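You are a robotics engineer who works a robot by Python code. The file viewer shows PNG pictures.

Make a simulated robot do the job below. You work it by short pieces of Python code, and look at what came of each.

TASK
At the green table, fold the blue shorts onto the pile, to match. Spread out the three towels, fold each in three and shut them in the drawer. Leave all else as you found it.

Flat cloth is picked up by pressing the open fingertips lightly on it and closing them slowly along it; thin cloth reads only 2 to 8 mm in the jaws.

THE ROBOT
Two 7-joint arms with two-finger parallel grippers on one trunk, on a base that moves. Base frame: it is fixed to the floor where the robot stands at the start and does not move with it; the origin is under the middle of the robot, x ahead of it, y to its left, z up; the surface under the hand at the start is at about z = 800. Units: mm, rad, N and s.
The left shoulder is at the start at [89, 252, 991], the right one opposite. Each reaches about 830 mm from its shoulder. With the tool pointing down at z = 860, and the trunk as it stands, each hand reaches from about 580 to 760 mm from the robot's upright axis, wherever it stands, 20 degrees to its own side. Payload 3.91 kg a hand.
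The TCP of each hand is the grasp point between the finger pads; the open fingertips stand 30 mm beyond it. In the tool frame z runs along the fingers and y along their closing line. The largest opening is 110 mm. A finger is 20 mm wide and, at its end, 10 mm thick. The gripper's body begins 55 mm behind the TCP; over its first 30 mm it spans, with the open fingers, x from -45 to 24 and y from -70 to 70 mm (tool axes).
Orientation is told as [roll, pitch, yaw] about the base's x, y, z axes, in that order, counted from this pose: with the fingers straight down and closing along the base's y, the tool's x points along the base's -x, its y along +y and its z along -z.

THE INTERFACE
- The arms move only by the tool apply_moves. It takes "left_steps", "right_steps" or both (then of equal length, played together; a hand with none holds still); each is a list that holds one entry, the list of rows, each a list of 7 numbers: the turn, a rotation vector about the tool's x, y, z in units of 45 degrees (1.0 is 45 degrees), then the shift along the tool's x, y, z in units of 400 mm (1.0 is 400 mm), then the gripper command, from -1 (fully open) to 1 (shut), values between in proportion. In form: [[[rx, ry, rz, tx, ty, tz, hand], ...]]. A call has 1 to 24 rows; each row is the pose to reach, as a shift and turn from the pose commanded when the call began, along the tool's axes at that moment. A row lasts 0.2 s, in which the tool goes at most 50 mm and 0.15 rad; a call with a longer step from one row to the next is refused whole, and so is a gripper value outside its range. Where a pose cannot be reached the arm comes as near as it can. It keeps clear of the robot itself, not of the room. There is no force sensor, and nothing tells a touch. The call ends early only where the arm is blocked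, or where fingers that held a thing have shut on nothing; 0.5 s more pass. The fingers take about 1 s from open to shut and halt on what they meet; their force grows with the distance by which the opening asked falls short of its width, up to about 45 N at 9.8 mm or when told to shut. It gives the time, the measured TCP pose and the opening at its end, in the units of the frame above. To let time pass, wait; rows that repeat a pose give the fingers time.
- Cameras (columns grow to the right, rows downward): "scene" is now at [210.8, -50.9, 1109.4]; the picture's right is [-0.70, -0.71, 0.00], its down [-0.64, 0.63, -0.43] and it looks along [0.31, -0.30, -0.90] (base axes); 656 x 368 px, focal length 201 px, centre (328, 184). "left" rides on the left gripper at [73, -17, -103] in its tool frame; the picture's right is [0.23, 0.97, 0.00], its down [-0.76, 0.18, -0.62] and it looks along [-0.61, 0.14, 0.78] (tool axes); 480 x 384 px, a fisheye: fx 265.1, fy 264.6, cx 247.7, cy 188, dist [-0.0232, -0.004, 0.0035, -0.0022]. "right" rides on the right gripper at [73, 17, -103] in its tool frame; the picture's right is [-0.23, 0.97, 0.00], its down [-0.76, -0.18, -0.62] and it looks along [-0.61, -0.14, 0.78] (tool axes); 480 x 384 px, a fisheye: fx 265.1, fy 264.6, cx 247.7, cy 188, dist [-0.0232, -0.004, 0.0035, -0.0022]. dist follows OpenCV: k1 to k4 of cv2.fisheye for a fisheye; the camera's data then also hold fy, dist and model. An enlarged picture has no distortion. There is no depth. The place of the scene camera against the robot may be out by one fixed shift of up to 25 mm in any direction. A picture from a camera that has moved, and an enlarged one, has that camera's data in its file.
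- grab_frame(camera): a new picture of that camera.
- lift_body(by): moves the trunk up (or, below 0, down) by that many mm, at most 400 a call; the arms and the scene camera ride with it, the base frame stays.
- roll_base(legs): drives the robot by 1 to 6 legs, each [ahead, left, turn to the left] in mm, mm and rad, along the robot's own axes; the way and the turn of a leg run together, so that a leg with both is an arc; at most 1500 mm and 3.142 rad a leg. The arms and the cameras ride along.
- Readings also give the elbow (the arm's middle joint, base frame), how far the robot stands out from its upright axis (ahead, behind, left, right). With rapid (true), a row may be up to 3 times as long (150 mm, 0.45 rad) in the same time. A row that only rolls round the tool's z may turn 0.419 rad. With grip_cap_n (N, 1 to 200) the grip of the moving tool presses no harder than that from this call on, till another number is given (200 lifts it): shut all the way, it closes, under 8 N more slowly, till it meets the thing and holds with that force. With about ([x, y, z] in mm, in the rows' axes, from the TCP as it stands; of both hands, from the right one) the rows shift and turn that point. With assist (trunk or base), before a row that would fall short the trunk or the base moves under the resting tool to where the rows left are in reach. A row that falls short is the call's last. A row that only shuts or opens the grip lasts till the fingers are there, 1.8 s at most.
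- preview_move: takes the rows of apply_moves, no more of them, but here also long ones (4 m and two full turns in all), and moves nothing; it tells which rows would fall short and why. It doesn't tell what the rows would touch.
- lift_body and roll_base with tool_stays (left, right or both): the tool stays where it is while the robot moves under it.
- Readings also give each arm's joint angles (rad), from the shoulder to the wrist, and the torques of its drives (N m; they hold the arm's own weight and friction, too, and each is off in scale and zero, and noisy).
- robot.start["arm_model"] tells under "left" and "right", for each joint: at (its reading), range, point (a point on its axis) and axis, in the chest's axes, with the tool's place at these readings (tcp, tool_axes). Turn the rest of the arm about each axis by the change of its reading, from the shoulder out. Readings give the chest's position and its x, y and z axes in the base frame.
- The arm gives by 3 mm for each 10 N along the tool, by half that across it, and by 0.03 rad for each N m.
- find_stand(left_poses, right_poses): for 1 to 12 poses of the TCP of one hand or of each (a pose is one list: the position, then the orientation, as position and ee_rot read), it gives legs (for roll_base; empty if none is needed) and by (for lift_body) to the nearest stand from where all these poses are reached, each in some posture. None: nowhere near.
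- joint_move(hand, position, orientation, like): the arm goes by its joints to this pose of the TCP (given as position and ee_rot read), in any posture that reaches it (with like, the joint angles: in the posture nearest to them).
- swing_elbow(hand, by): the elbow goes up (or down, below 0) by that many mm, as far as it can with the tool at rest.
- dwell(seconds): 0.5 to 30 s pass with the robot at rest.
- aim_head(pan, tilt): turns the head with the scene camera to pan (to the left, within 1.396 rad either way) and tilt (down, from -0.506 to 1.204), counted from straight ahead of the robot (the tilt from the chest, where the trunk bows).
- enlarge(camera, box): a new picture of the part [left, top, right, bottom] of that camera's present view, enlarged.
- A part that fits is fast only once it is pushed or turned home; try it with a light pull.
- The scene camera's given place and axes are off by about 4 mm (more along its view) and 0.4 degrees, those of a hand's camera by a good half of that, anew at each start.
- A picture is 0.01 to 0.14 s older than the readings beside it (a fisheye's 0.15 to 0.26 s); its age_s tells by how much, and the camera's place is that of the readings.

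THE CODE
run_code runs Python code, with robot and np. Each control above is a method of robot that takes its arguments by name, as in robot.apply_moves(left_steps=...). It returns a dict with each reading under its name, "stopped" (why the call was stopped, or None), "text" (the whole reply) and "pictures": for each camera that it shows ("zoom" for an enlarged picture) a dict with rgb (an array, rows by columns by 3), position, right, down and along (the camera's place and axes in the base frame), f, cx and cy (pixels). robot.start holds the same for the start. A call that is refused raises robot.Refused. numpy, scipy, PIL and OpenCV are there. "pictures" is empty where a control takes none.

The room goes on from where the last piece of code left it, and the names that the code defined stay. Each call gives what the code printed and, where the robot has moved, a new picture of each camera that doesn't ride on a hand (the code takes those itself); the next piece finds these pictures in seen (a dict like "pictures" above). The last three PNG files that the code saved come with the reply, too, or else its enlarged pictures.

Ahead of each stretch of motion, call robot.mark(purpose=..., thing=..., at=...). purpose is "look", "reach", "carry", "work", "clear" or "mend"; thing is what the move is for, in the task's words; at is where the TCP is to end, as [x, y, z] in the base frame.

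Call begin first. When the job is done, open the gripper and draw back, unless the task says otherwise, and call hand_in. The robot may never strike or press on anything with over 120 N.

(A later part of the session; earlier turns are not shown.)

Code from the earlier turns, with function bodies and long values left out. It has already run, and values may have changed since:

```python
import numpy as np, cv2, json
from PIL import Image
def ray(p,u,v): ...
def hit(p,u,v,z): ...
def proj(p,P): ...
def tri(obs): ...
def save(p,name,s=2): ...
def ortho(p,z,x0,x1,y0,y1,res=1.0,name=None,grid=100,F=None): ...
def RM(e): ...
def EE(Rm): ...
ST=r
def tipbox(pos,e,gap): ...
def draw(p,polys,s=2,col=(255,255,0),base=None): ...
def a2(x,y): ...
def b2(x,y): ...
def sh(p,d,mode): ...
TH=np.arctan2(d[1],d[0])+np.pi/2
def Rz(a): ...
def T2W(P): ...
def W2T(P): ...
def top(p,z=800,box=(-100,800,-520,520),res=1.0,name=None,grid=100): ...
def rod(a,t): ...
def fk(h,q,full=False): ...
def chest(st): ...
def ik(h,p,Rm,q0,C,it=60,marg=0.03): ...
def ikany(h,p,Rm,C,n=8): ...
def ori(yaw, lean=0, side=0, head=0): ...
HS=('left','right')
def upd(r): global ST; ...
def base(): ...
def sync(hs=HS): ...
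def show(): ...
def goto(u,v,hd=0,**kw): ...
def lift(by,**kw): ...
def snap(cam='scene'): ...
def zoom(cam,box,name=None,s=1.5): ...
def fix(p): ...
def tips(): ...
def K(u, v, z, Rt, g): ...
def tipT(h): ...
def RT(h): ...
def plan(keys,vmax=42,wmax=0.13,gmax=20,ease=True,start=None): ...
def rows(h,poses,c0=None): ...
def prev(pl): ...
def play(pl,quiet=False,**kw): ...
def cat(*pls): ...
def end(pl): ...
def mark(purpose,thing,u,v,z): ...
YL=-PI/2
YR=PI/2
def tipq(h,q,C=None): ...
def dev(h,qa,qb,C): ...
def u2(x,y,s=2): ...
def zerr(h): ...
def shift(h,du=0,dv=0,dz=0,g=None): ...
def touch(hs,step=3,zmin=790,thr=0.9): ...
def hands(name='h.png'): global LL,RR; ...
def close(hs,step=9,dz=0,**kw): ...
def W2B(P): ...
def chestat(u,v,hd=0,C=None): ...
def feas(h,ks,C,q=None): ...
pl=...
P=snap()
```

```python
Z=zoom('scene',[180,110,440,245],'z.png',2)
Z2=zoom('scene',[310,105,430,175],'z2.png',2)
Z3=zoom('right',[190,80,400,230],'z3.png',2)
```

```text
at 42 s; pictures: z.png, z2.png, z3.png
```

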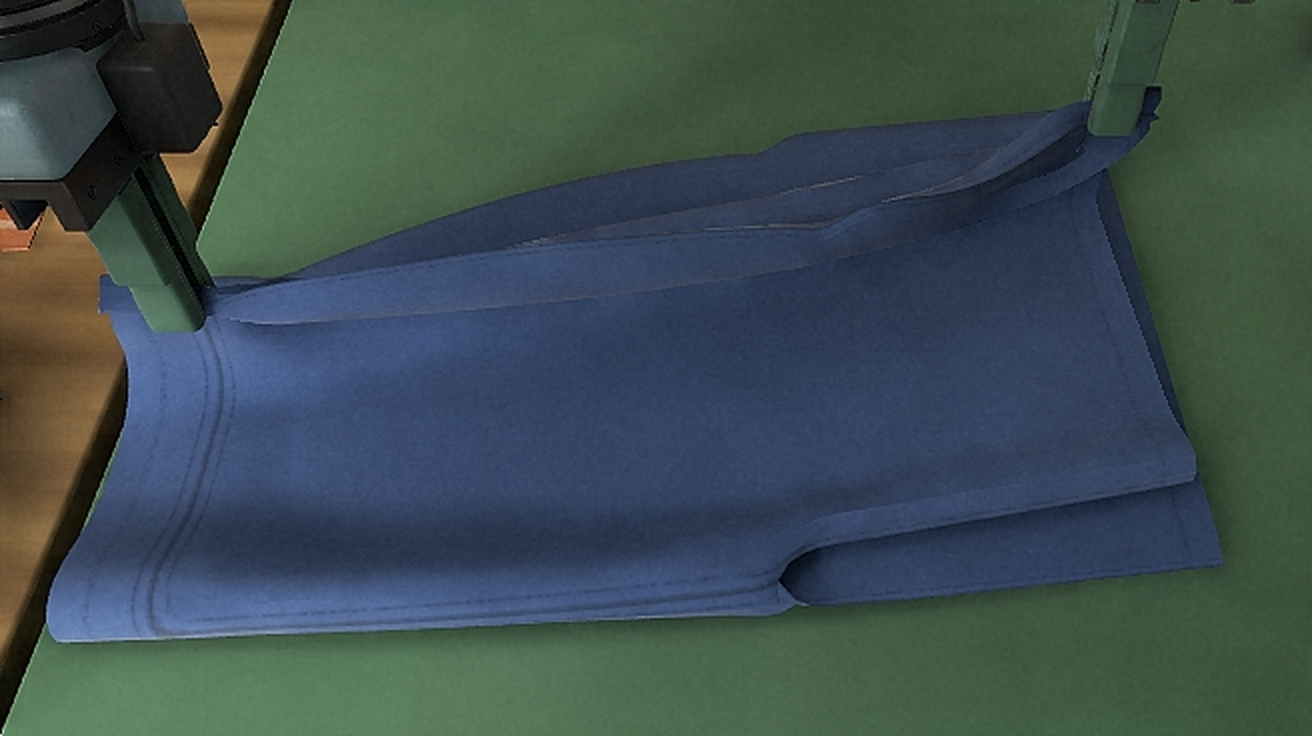

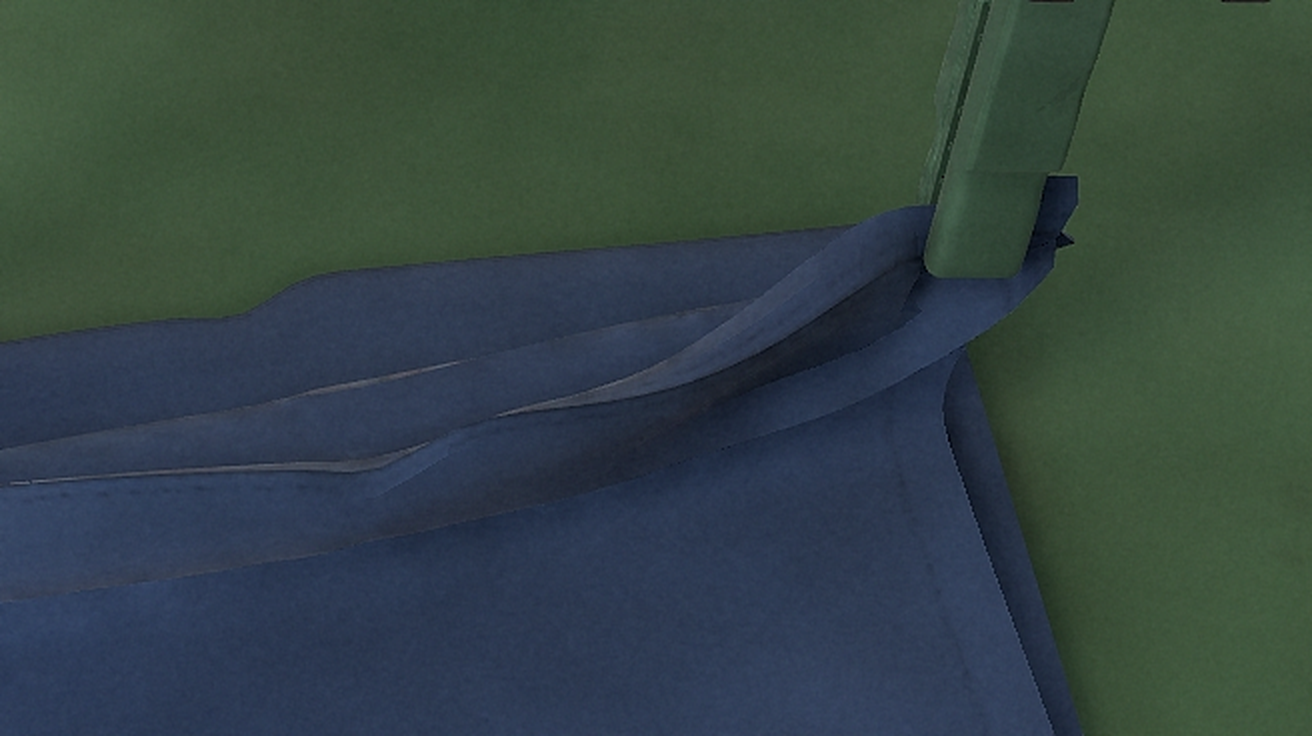

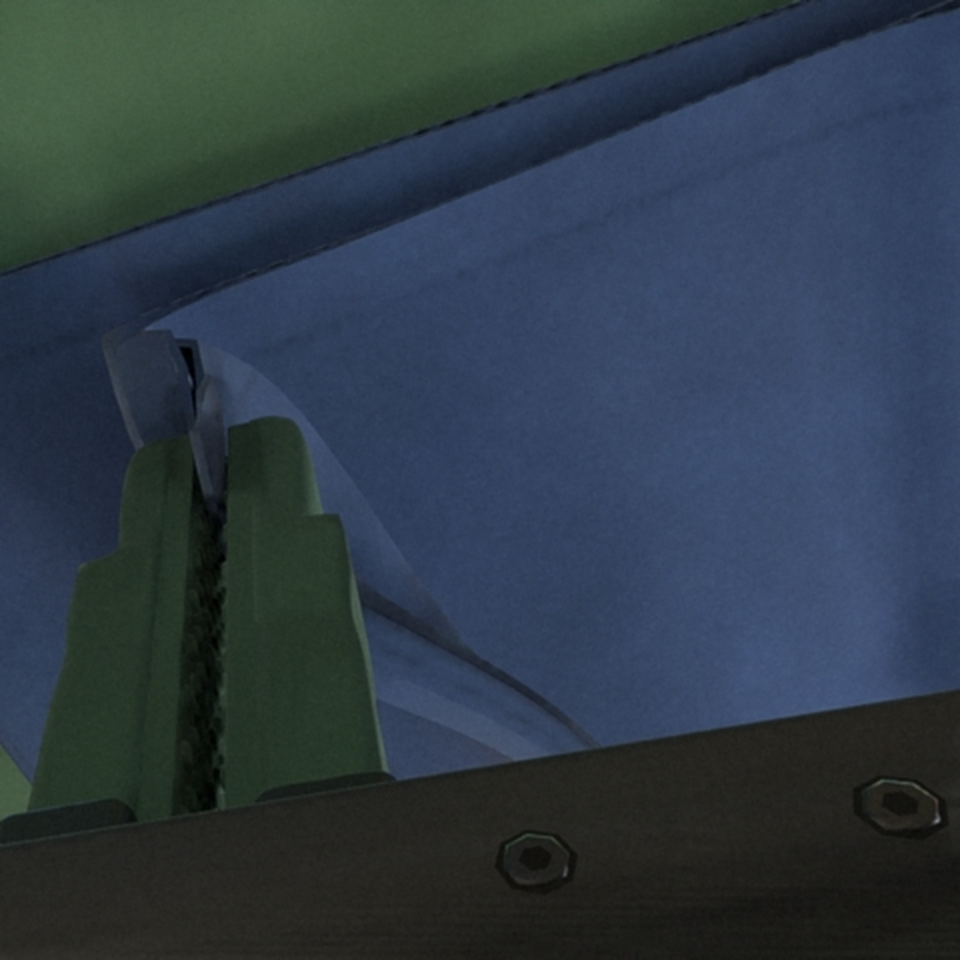

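```python
pl=plan({'left':[K(283,395,820,ori(YL,-0.55),0)],'right':[K(390,-12,822,ori(YR,-0.4),0)]},vmax=12,wmax=0.08)
prev(pl); play(pl)
Z=zoom('scene',[180,110,440,245],'z.png',2); hands()
```

```text
6 rows: right hand would fall short: row 6 (row 6: the arm is stretched; short by 4.0 mm and 0.017 rad; the last pose is in reach with the trunk moved by -50.0 mm; with assist the robot looks for a place from which the rows are in reach)
t 43.8 base T [-241.  153.] 0.005 stopped None
  left tip T [283.6 396.1 819.9] err [ 0.5  1.  -0.1] rot err 0.005 gap 4.5 elbow [ 134.  551. 1048.] q [ 2.07  0.53 -1.66  1.17  1.9  -1.88 -0.91]
  right tip T [388.4 -12.8 825.3] err [-2.1 -0.8  3.5] rot err 0.019 gap 3.2 elbow [ 165.  -56. 1048.] q [ 2.07 -0.03 -1.62  0.2   1.7  -1.88 -1.32]
at 44 s; pictures: scene, z.png, h.png
```

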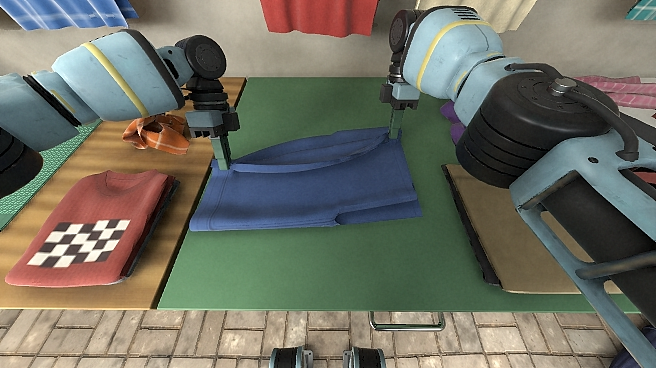

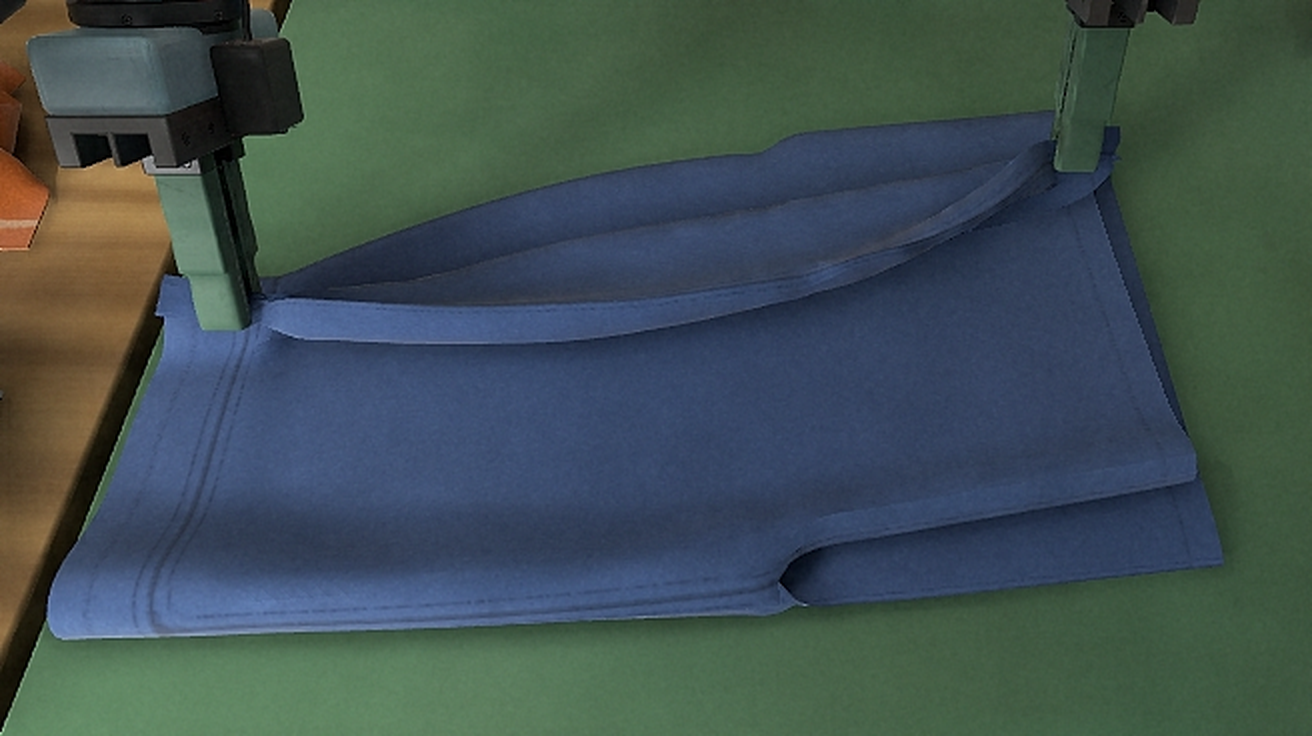

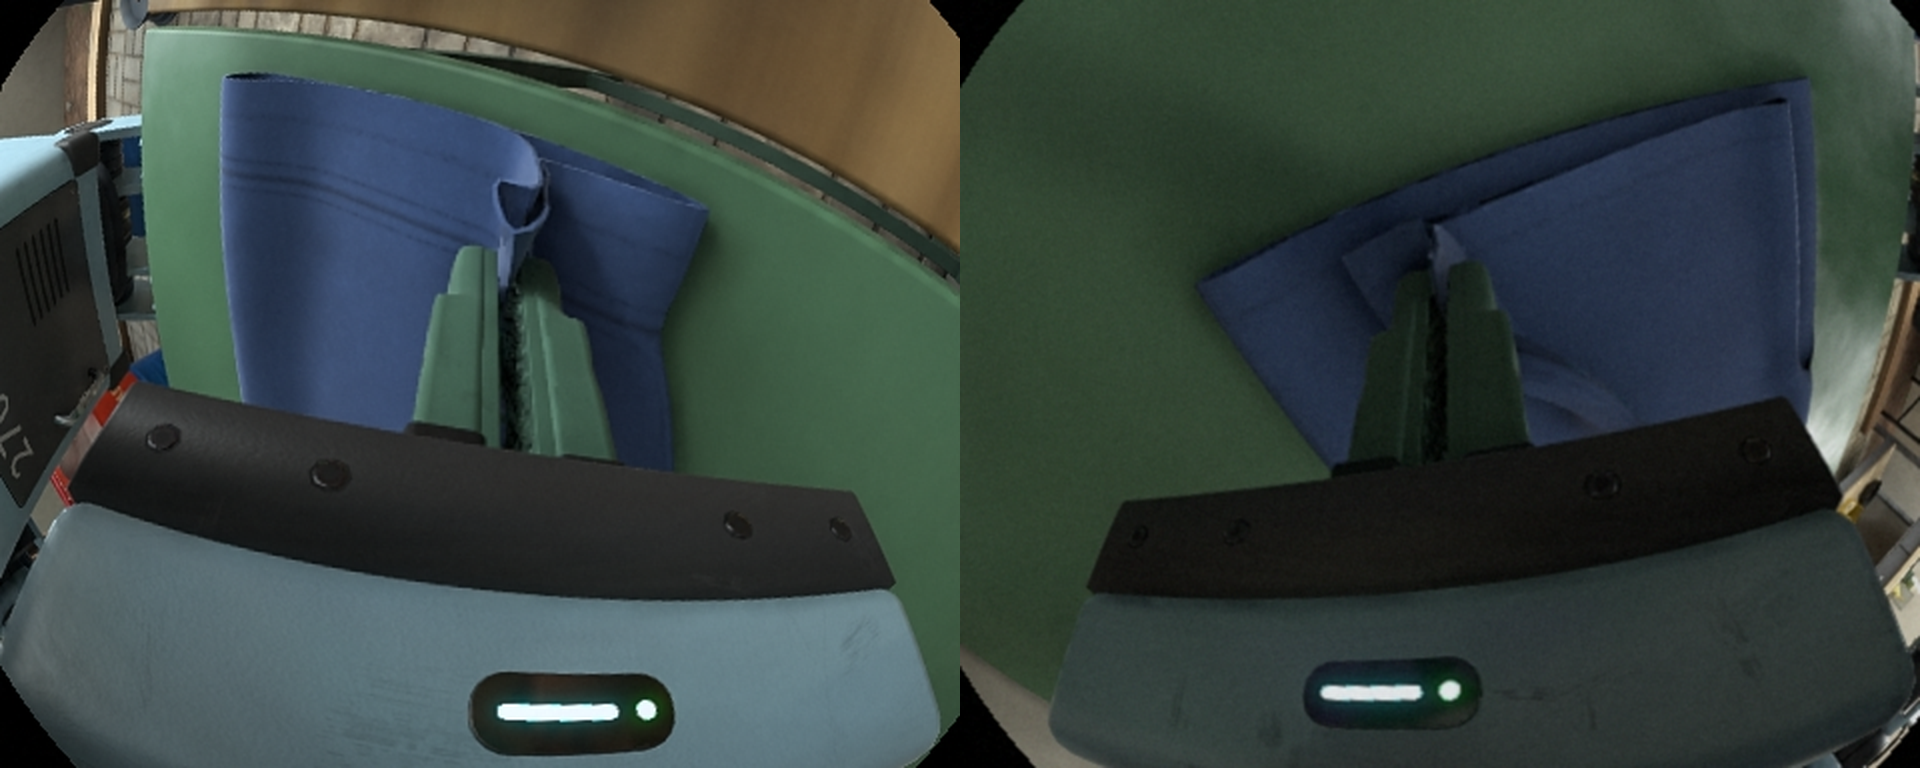

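```python
mark('clear','blue shorts',440,-12,890)
pl=plan({'left':[K(297,395,822,ori(YL,-0.45),30),K(335,395,826,ori(YL,-0.3),36),K(335,385,890,ori(YL,-0.1),45)],
 'right':[K(404,-12,820,ori(YR,-0.2),30),K(442,-12,822,ori(YR,0.0),36),K(435,-5,890,ori(YR,0.05),45)]},vmax=22,wmax=0.1,gmax=15)
r=prev(pl)
if r['text']=='every row is in reach': play(pl)
Z=zoom('scene',[180,110,440,245],'z.png',2); hands()
```

```text
9 rows: every row is in reach
t 46.1 base T [-241.  153.] 0.003 stopped None
  left tip T [334.8 385.7 890.2] err [-0.2  0.5  0.2] rot err 0.006 gap 44.5 elbow [ 118.  580. 1095.] q [ 2.23  0.63 -1.6   1.42  1.71 -1.68 -0.78]
  right tip T [432.1  -7.3 894.6] err [-3.4 -2.3  4.5] rot err 0.019 gap 45.0 elbow [ 158. -173. 1094.] q [ 2.21  0.32 -1.58  0.99  1.58 -1.58 -0.9 ]
at 46 s; pictures: scene, z.png, h.png
```

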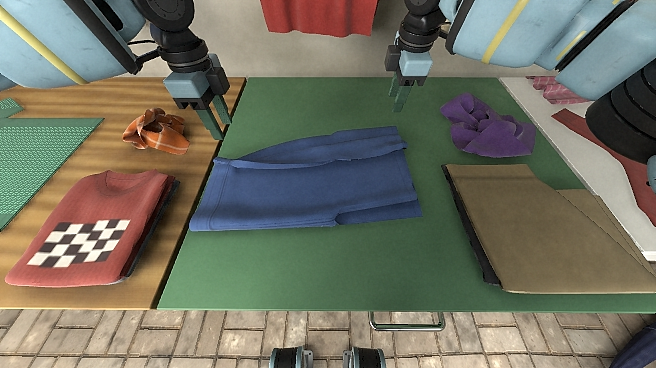

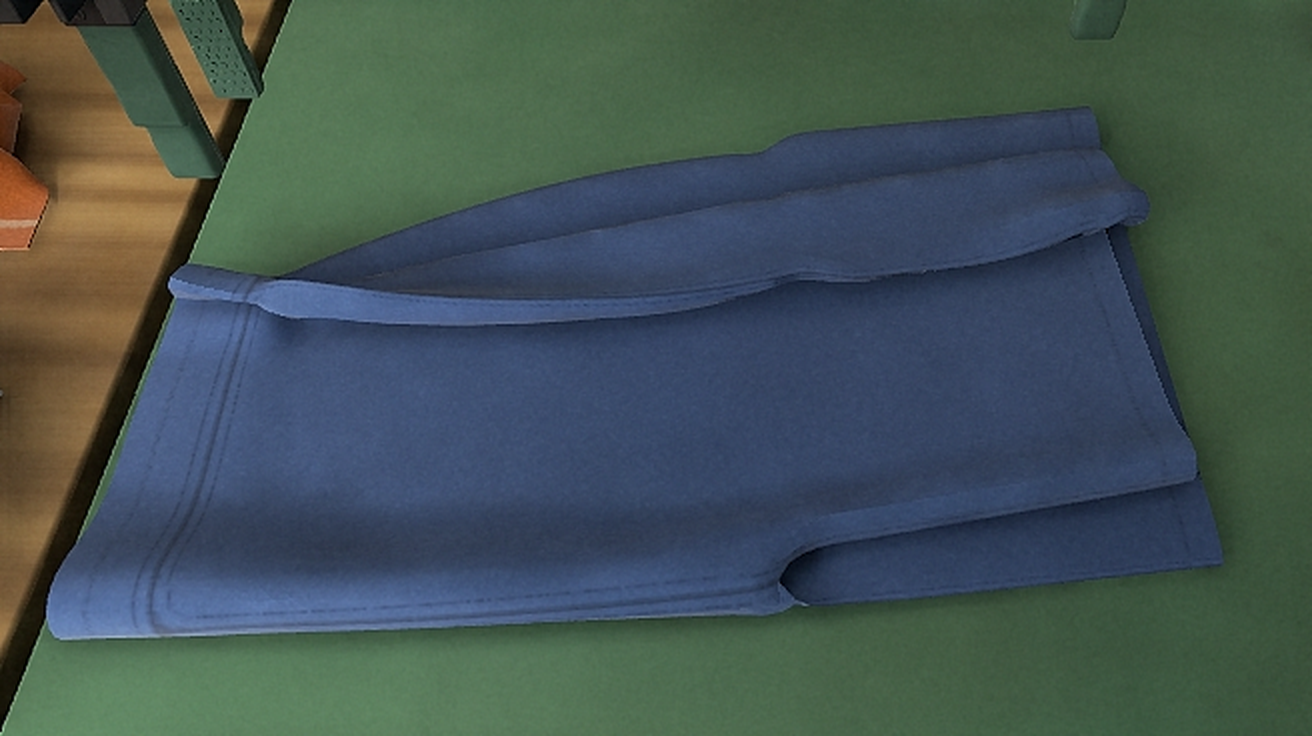

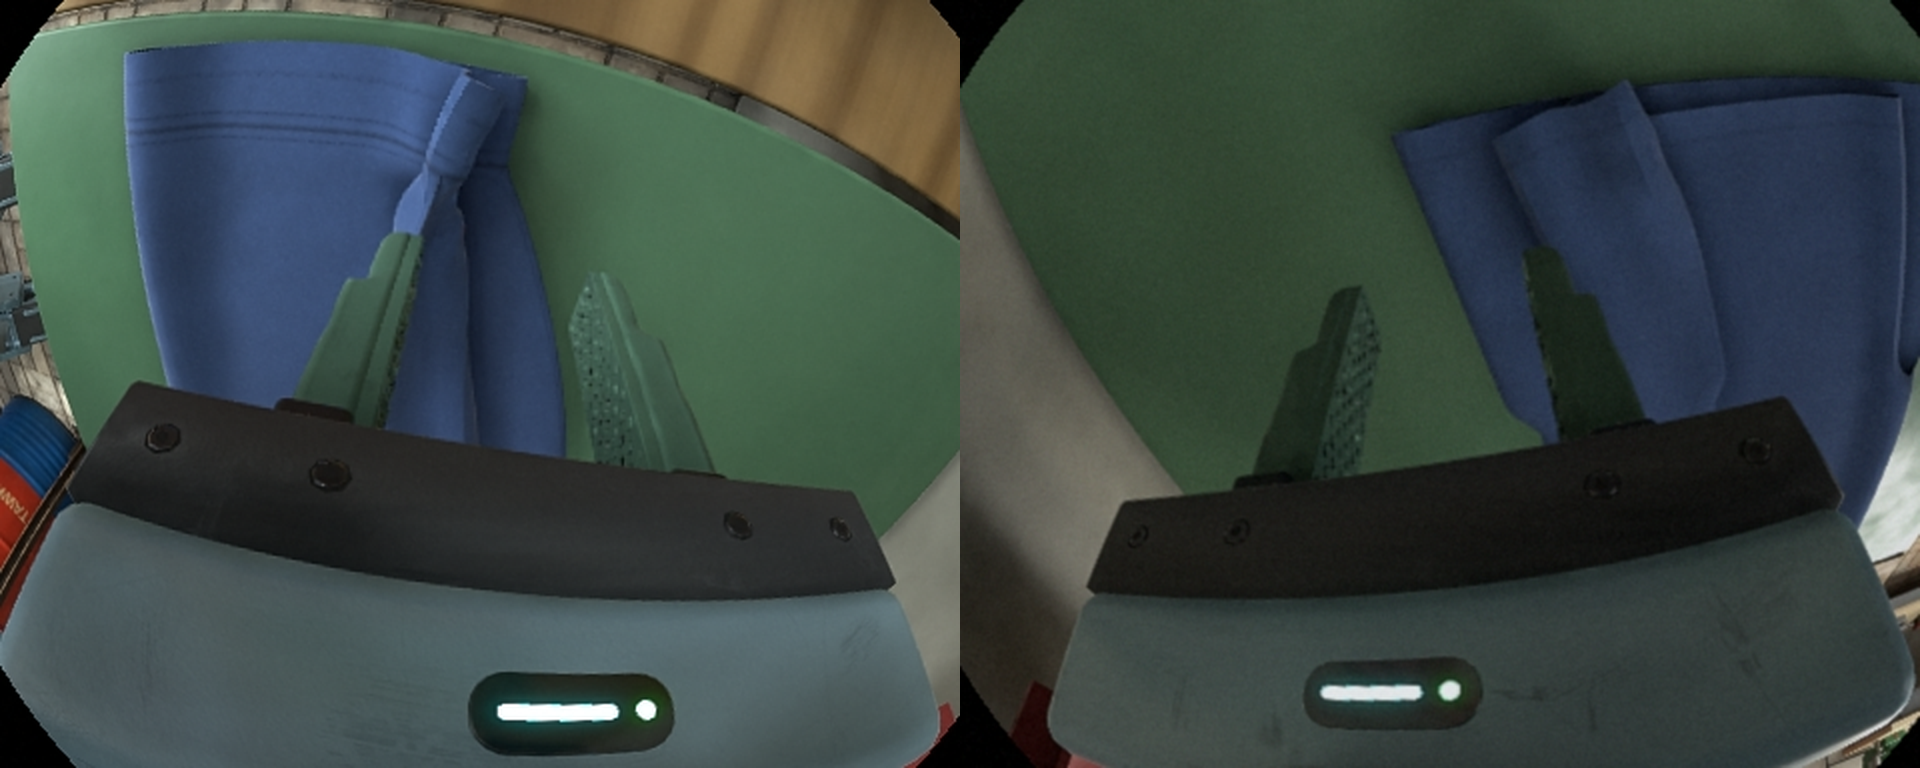

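```python
sync(['right'])
def T3(o):
    X,e=tri(o); return W2T(X).round(1),e
print('cuff corner',T3([(RR,*u2(1629-960,82)),(Z,*u2(1146,205))]))
print('cuff fold corner',T3([(RR,*u2(1495-960,140)),(Z,*u2(1102,152))]))
print('far hem corner',T3([(RR,*u2(1394-960,135)),(Z,*u2(1092,108))]))
print('top inseam corner',T3([(RR,*u2(1898-960,98)),(Z,*u2(1195,478))]))
print('cuff notch',T3([(RR,*u2(1724-960,388)),(Z,*u2(790,281))]))
print('waist cuff',T3([(LL,*u2(466,70)),(Z,*u2(170,288))]))
print('waist fold',T3([(LL,*u2(127,53)),(Z,*u2(50,630))]))
Image.fromarray(top(Z,810,(100,500,-100,460),0.5,grid=50)).save('o.png')
```

```text
cuff corner (array([359. , -48. , 819.6]), [0.4, 0.4])
cuff fold corner (array([412.2, -34.2, 809.2]), [5.7, 5.7])
far hem corner (array([455.8, -41.6, 799.9]), [3.1, 3.1])
top inseam corner (array([209.9, -40.5, 806.2]), [2.2, 2.2])
cuff notch (array([313.5, 129.7, 809.1]), [4.3, 4.3])
waist cuff (array([306. , 436.4, 814.2]), [3.6, 3.6])
waist fold (array([135.4, 432.9, 812.2]), [3.7, 3.7])
at 46 s; pictures: o.png
```

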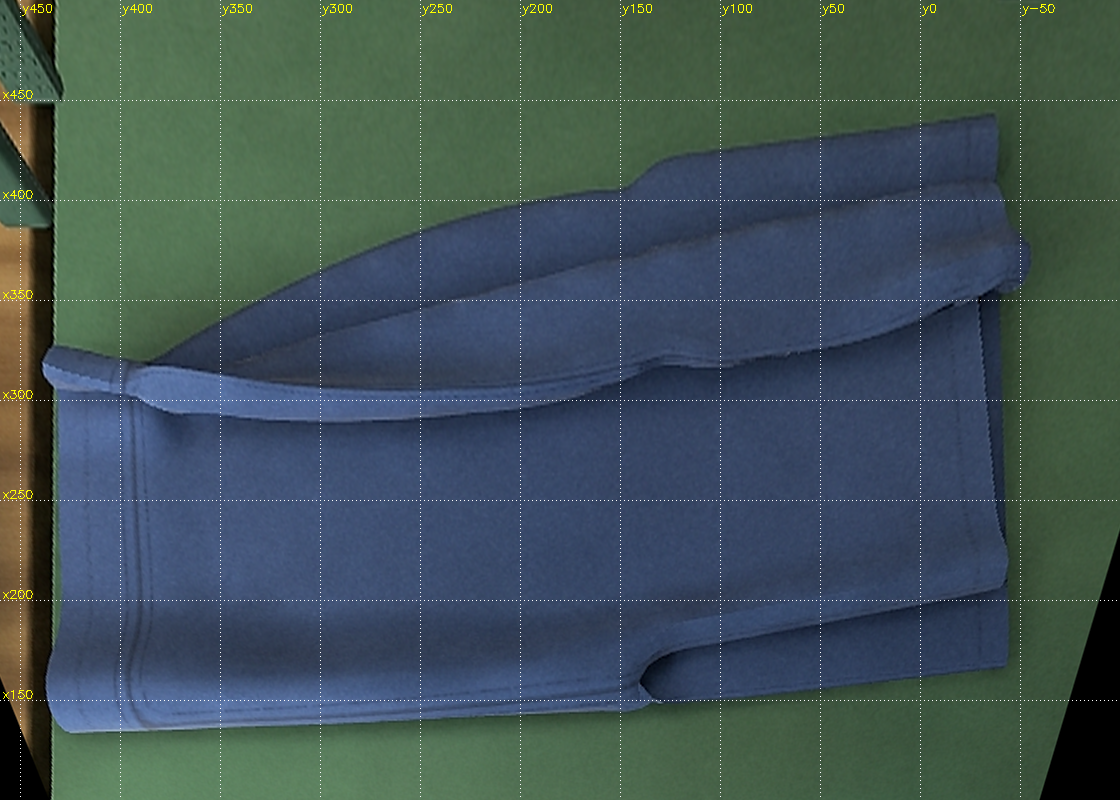

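```python
mark('mend','blue shorts',340,10,808)
pl=plan({'left':[K(300,335,840,ori(YL),40)],'right':[K(342,10,840,ori(YR),40)]},vmax=35)
play(pl)
Z4=zoom('scene',[180,110,440,245],'z.png',2); hands()
ZL=zoom('left',[170,60,330,220]);ZR=zoom('right',[170,60,330,220])
Image.fromarray(np.hstack([draw(ZL,[],1.5),draw(ZR,[],1.5)])).save('z2.png')
```

```text
t 47.5 base T [-241.  153.] 0.003 stopped None
  left tip T [299.8 335.6 840.1] err [-0.4  0.5  0.1] rot err 0.008 gap 41.5 elbow [ 117.  583. 1076.] q [ 2.16  0.64 -1.64  1.68  1.58 -1.52 -0.54]
  right tip T [341.7  10.4 840.1] err [-0.3  0.4  0.1] rot err 0.006 gap 42.0 elbow [ 143. -225. 1071.] q [ 2.14  0.49 -1.62  1.45  1.58 -1.53 -0.6 ]
at 47 s; pictures: scene, z.png, h.png, z2.png
```

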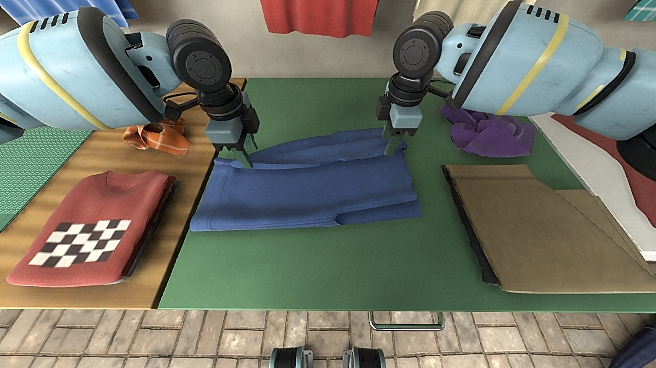

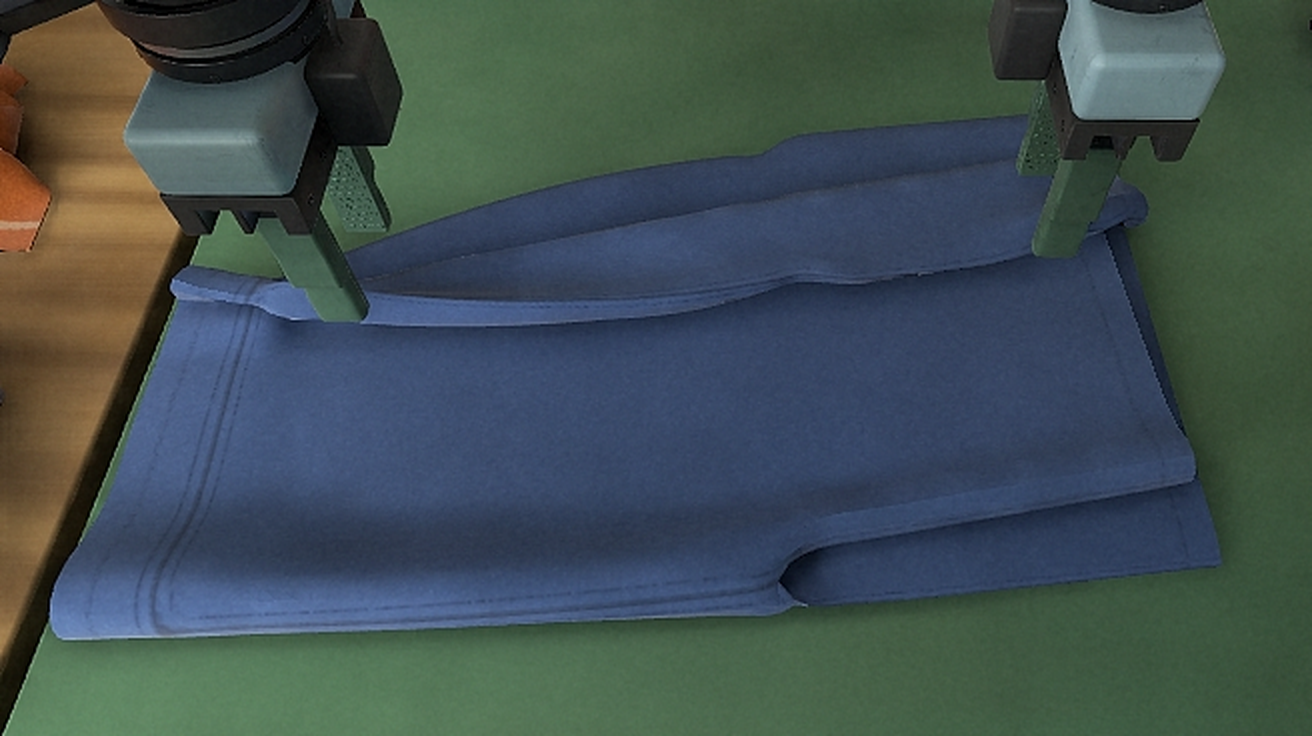

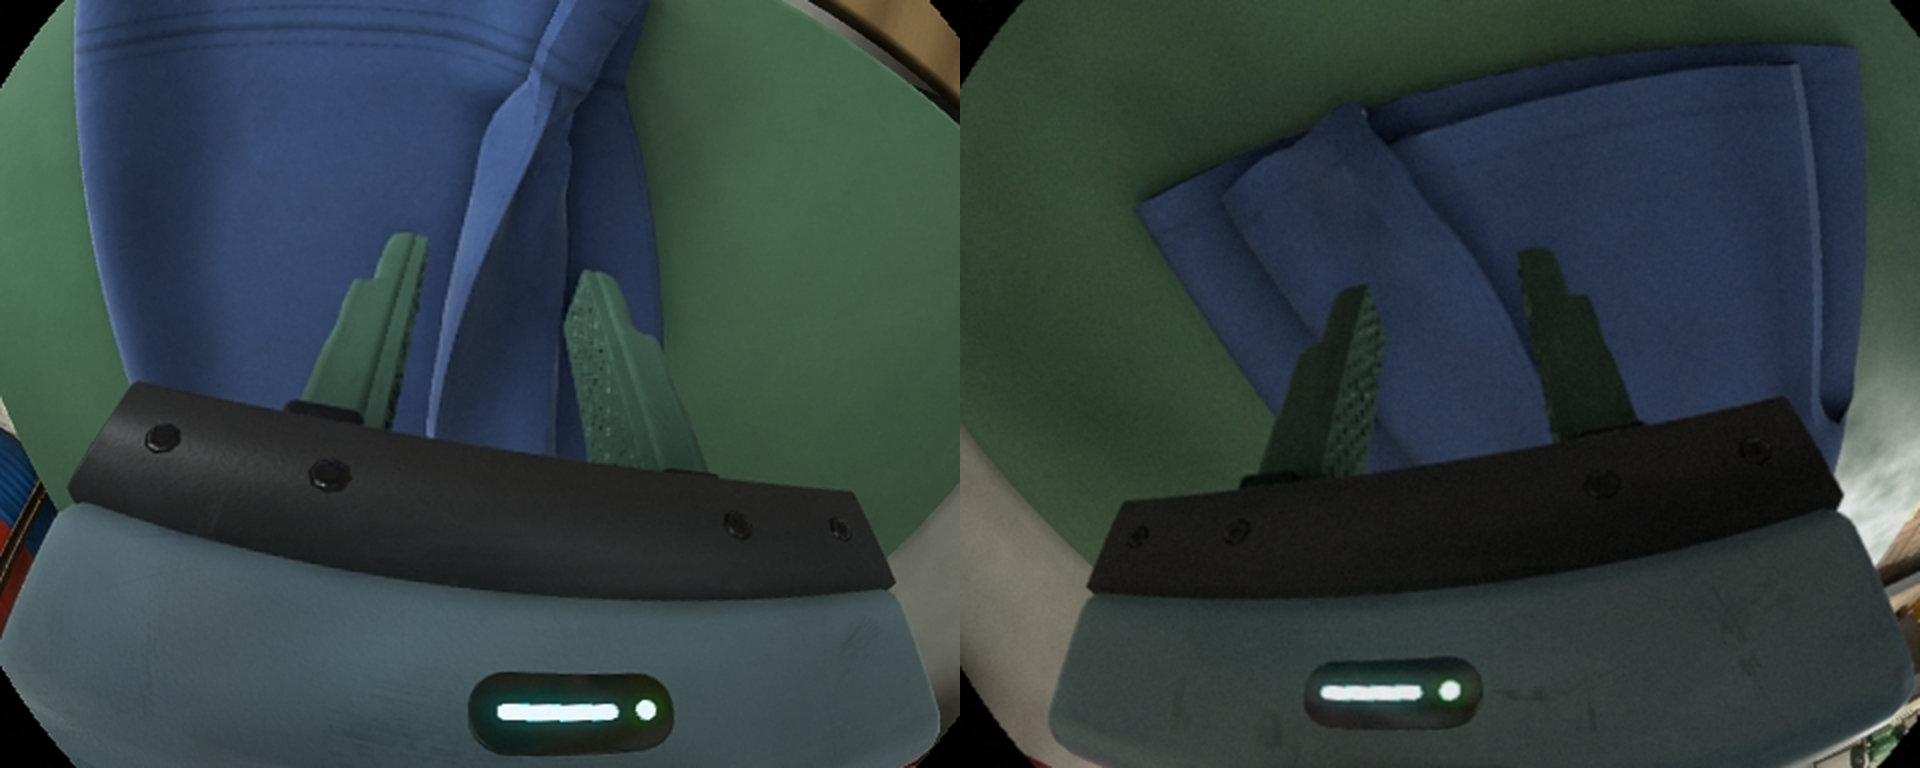

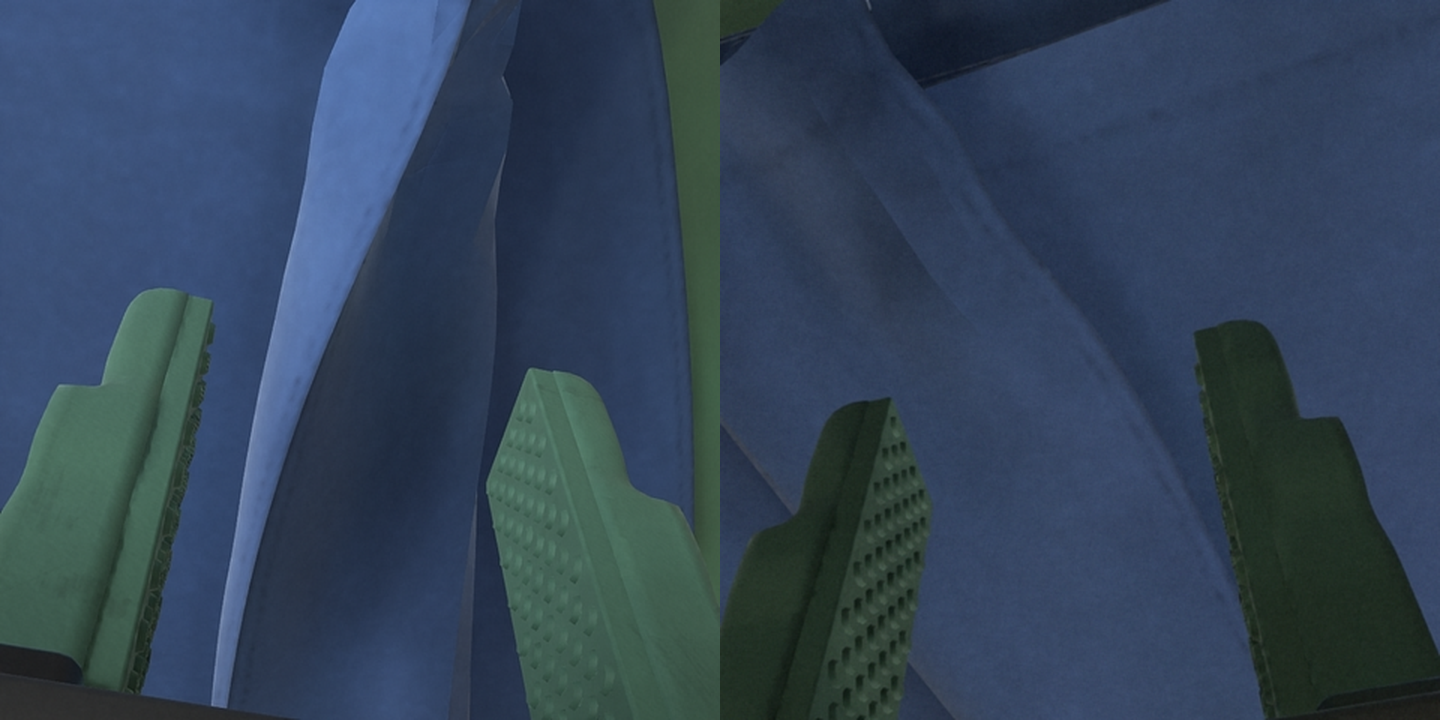

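```python
play(plan({'left':[K(298,335,804,ori(YL),40)],'right':[K(343,10,806,ori(YR),40)]},vmax=18),quiet=True)
print([round(zerr(h),1) for h in HS])
close(HS)
Z4=zoom('scene',[180,110,440,245],'z.png',2); hands()
```

```text
[np.float64(-0.3), np.float64(0.5)]
STOPPED stopped in row 4 (right hand): the held thing left the tool; the commanded pose is now the measured one
time: 51.3
left_position: [731.9, -10.0, 834.1]
left_ee_rot: [0.007, 0.004, -1.923]
left_finger_gap: 8.8
left_joint angles: [2.094, 0.644, -1.66, 1.686, 1.525, -1.466, -0.522]
left_joint torques: [19.62, 1.97, 7.5, 0.62, -0.09, -0.16, 0.09]
left_elbow: [649.1, 286.0, 1056.9]
right_position: [660.8, -328.9, 836.2]
right_ee_rot: [0.0, -0.001, 1.218]
right_finger_gap: 9.0
right_joint angles: [2.08, 0.476, -1.628, 1.436, 1.541, -1.485, -0.613]
right_joint torques: [17.43, 0.28, 8.15, -0.19, -0.18, -0.02, 0.01]
right_elbow: [392.0, -479.1, 1053.0]
left joints allow a turn about the tool's z of: [2.443, -3.491]
right joints allow a turn about the tool's z of: [3.665, -2.269]
trunk travel left (down, up): [-332.0, 182.0]
robot x, y, heading: [163.6, 6.9, -0.354]
stands out: [640.0, 310.0, 500.0, 450.0]
chest position: [218.0, -11.1, 1079.6]
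chest axes: [[0.7966, -0.2955, -0.5274], [0.3478, 0.9376, 0.0], [0.4945, -0.1834, 0.8496]]
head pan, tilt: [0.002, 1.0]
stopped in row 4 (right hand): the held thing left the tool; the commanded pose is now the measured one
t 51.3 base T [-241.  153.] 0.003 stopped stopped in row 4 (right hand): the held thing left the tool; the commanded pose is now the measured one
  left tip T [297.7 335.3 804.1] err [-0.5  0.2  0.1] rot err 0.009 gap 8.8 elbow [ 117.  584. 1057.] q [ 2.09  0.64 -1.66  1.69  1.52 -1.47 -0.52]
  right tip T [342.2  11.6 806.2] err [-0.8  1.5  0.2] rot err 0.004 gap 9.0 elbow [ 143. -223. 1053.] q [ 2.08  0.48 -1.63  1.44  1.54 -1.48 -0.61]
at 52 s; pictures: scene, z.png, h.png
```

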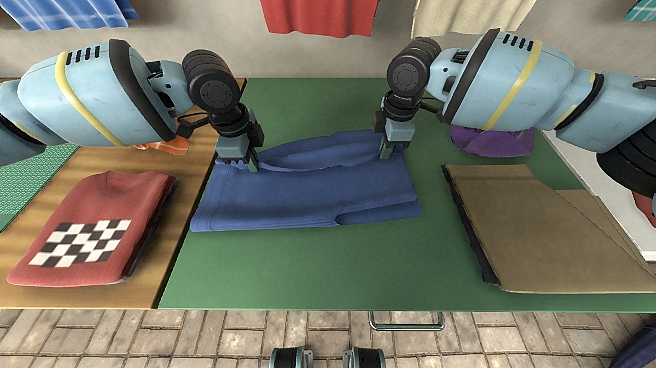

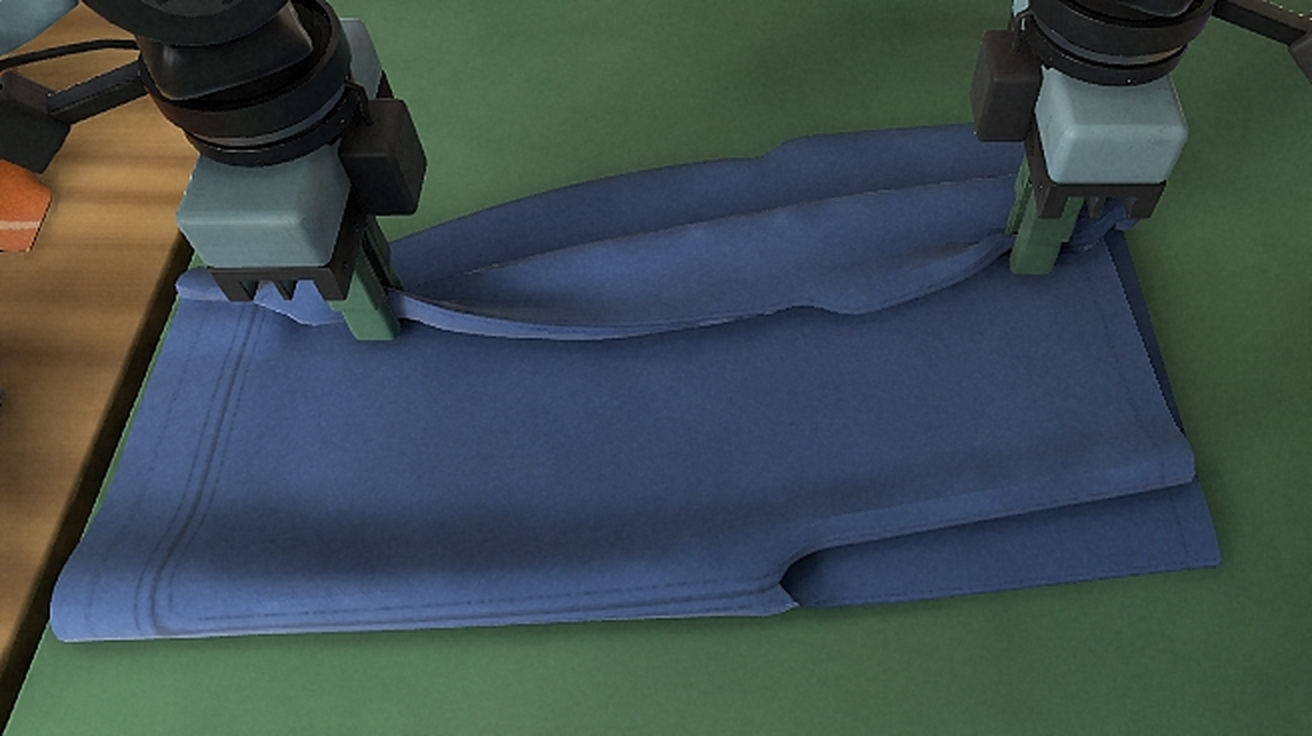

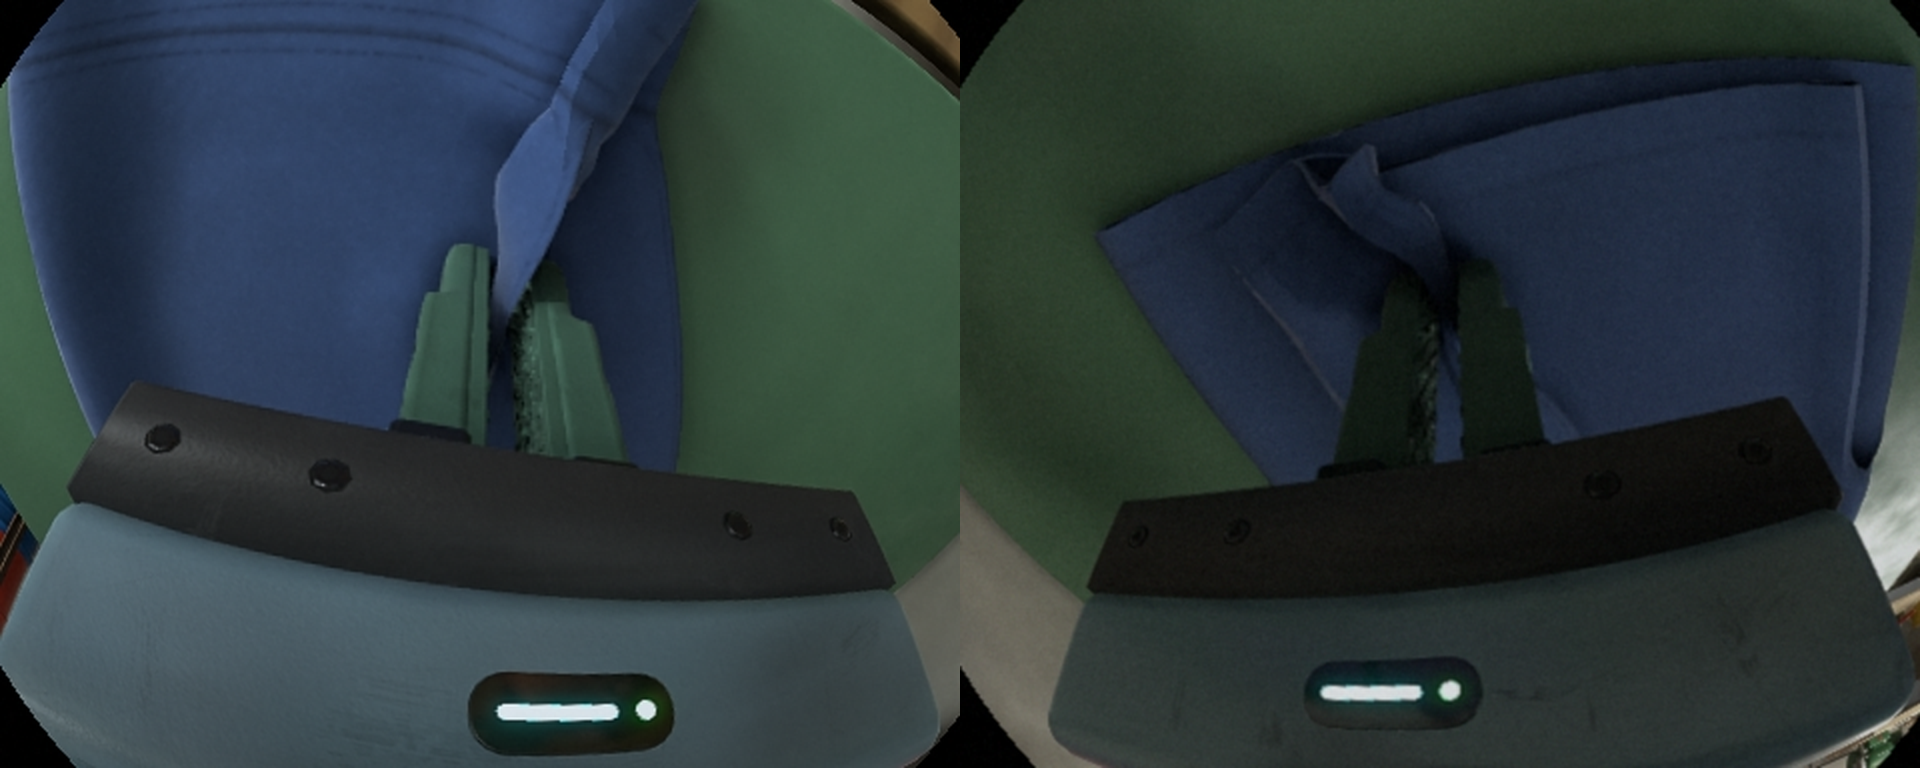

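```python
sync()
play({h:[shift(h,g=0)] for h in HS})
hands()
```

```text
t 56.8 base T [-241.  153.] 0.003 stopped None
  left tip T [297.5 334.9 804.5] err [-0.3 -0.4  0.4] rot err 0.002 gap 3.0 elbow [ 117.  584. 1057.] q [ 2.09  0.64 -1.66  1.69  1.52 -1.47 -0.52]
  right tip T [342.2  11.6 806.5] err [0.  0.  0.3] rot err 0.002 gap 3.0 elbow [ 143. -223. 1053.] q [ 2.08  0.48 -1.63  1.44  1.54 -1.49 -0.61]
at 57 s; pictures: scene, h.png
```

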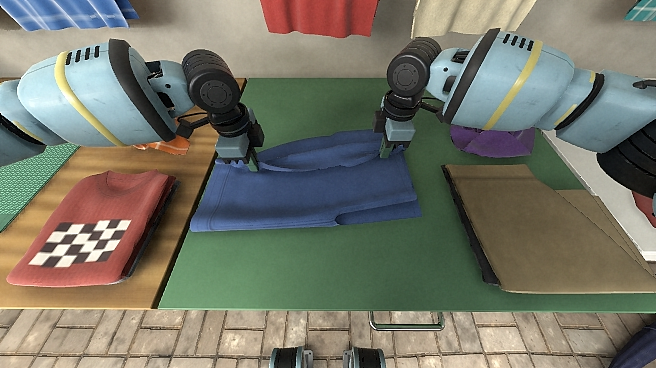

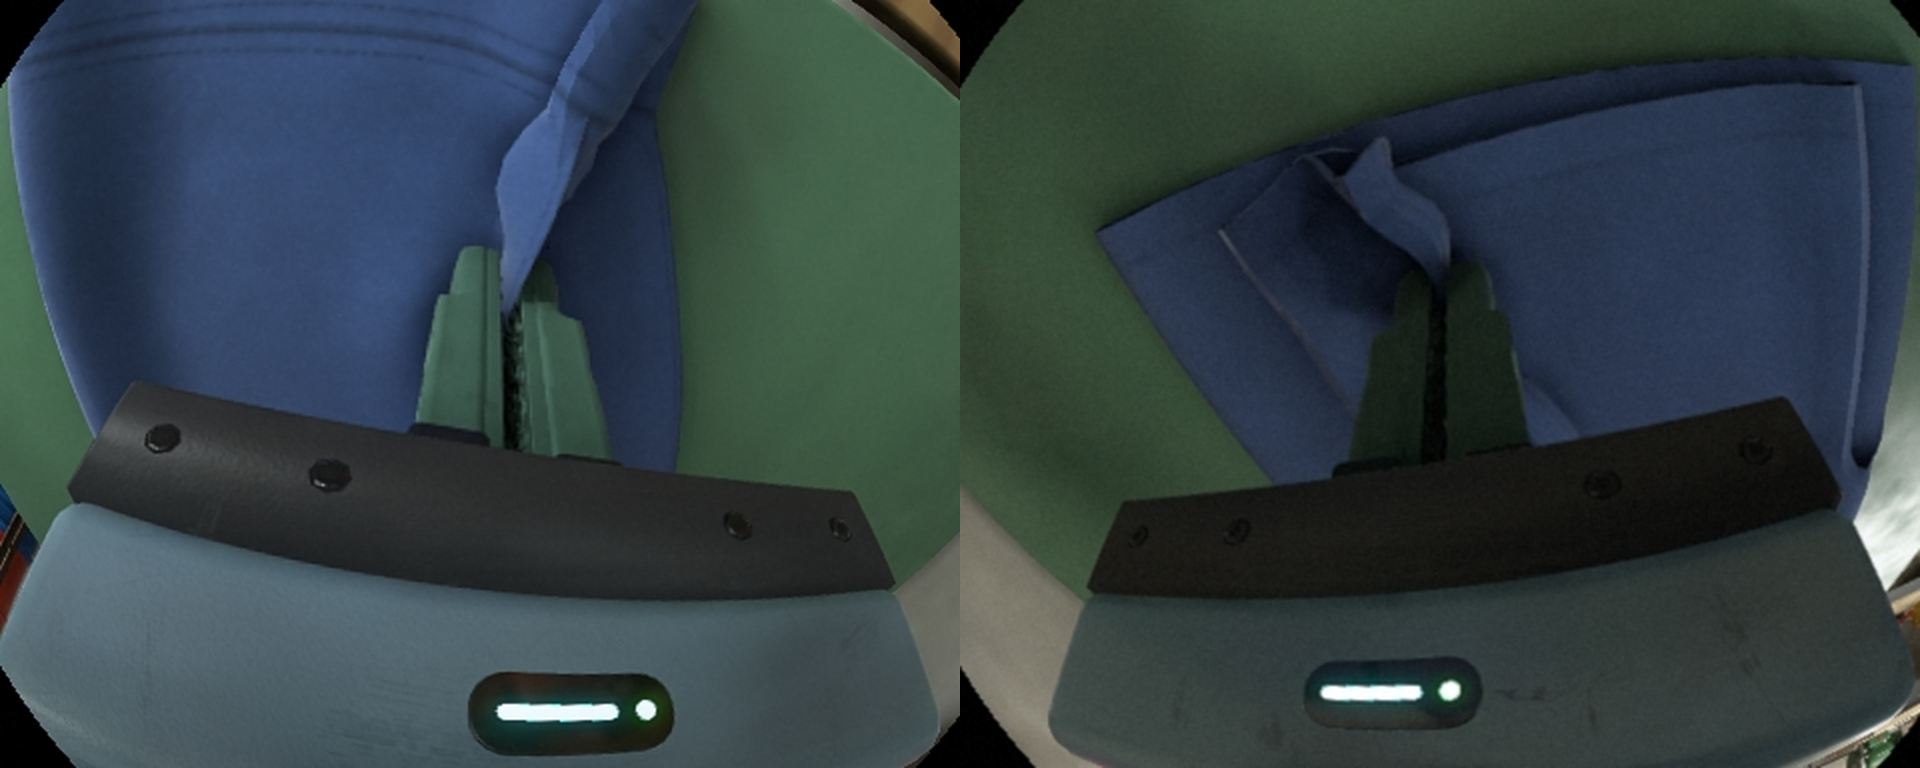

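```python
mark('mend','blue shorts',175,11,1070)
pl=plan({'left':[K(300,337,865,ori(YL,-0.2),0),K(250,338,945,ori(YL,-0.3),0),K(170,338,995,ori(YL,-0.3),0)],'right':[K(375,10,885,ori(YR,-0.2),0),K(305,9,1005,ori(YR,-0.3),0),K(175,12,1070,ori(YR,-0.3),0)]},vmax=32)
r=prev(pl)
if r['text']=='every row is in reach': play(pl)
P=snap(); save(P,'scene.png'); hands()
```

```text
14 rows: every row is in reach
t 60.0 base T [-241.  153.] 0.003 stopped None
  left tip T [170.1 337.5 995.5] err [ 0.  -0.4  0.5] rot err 0.005 gap 3.0 elbow [  90.  605. 1149.] q [ 2.43  0.72 -1.53  1.87  2.14 -1.83 -0.34]
  right tip T [ 174.7   11.6 1070.3] err [-0.3 -0.3  0.3] rot err 0.003 gap 3.0 elbow [  89. -251. 1220.] q [ 2.67  0.57 -1.66  1.69  2.33 -1.84 -0.37]
at 61 s; pictures: scene, scene.png, h.png
```

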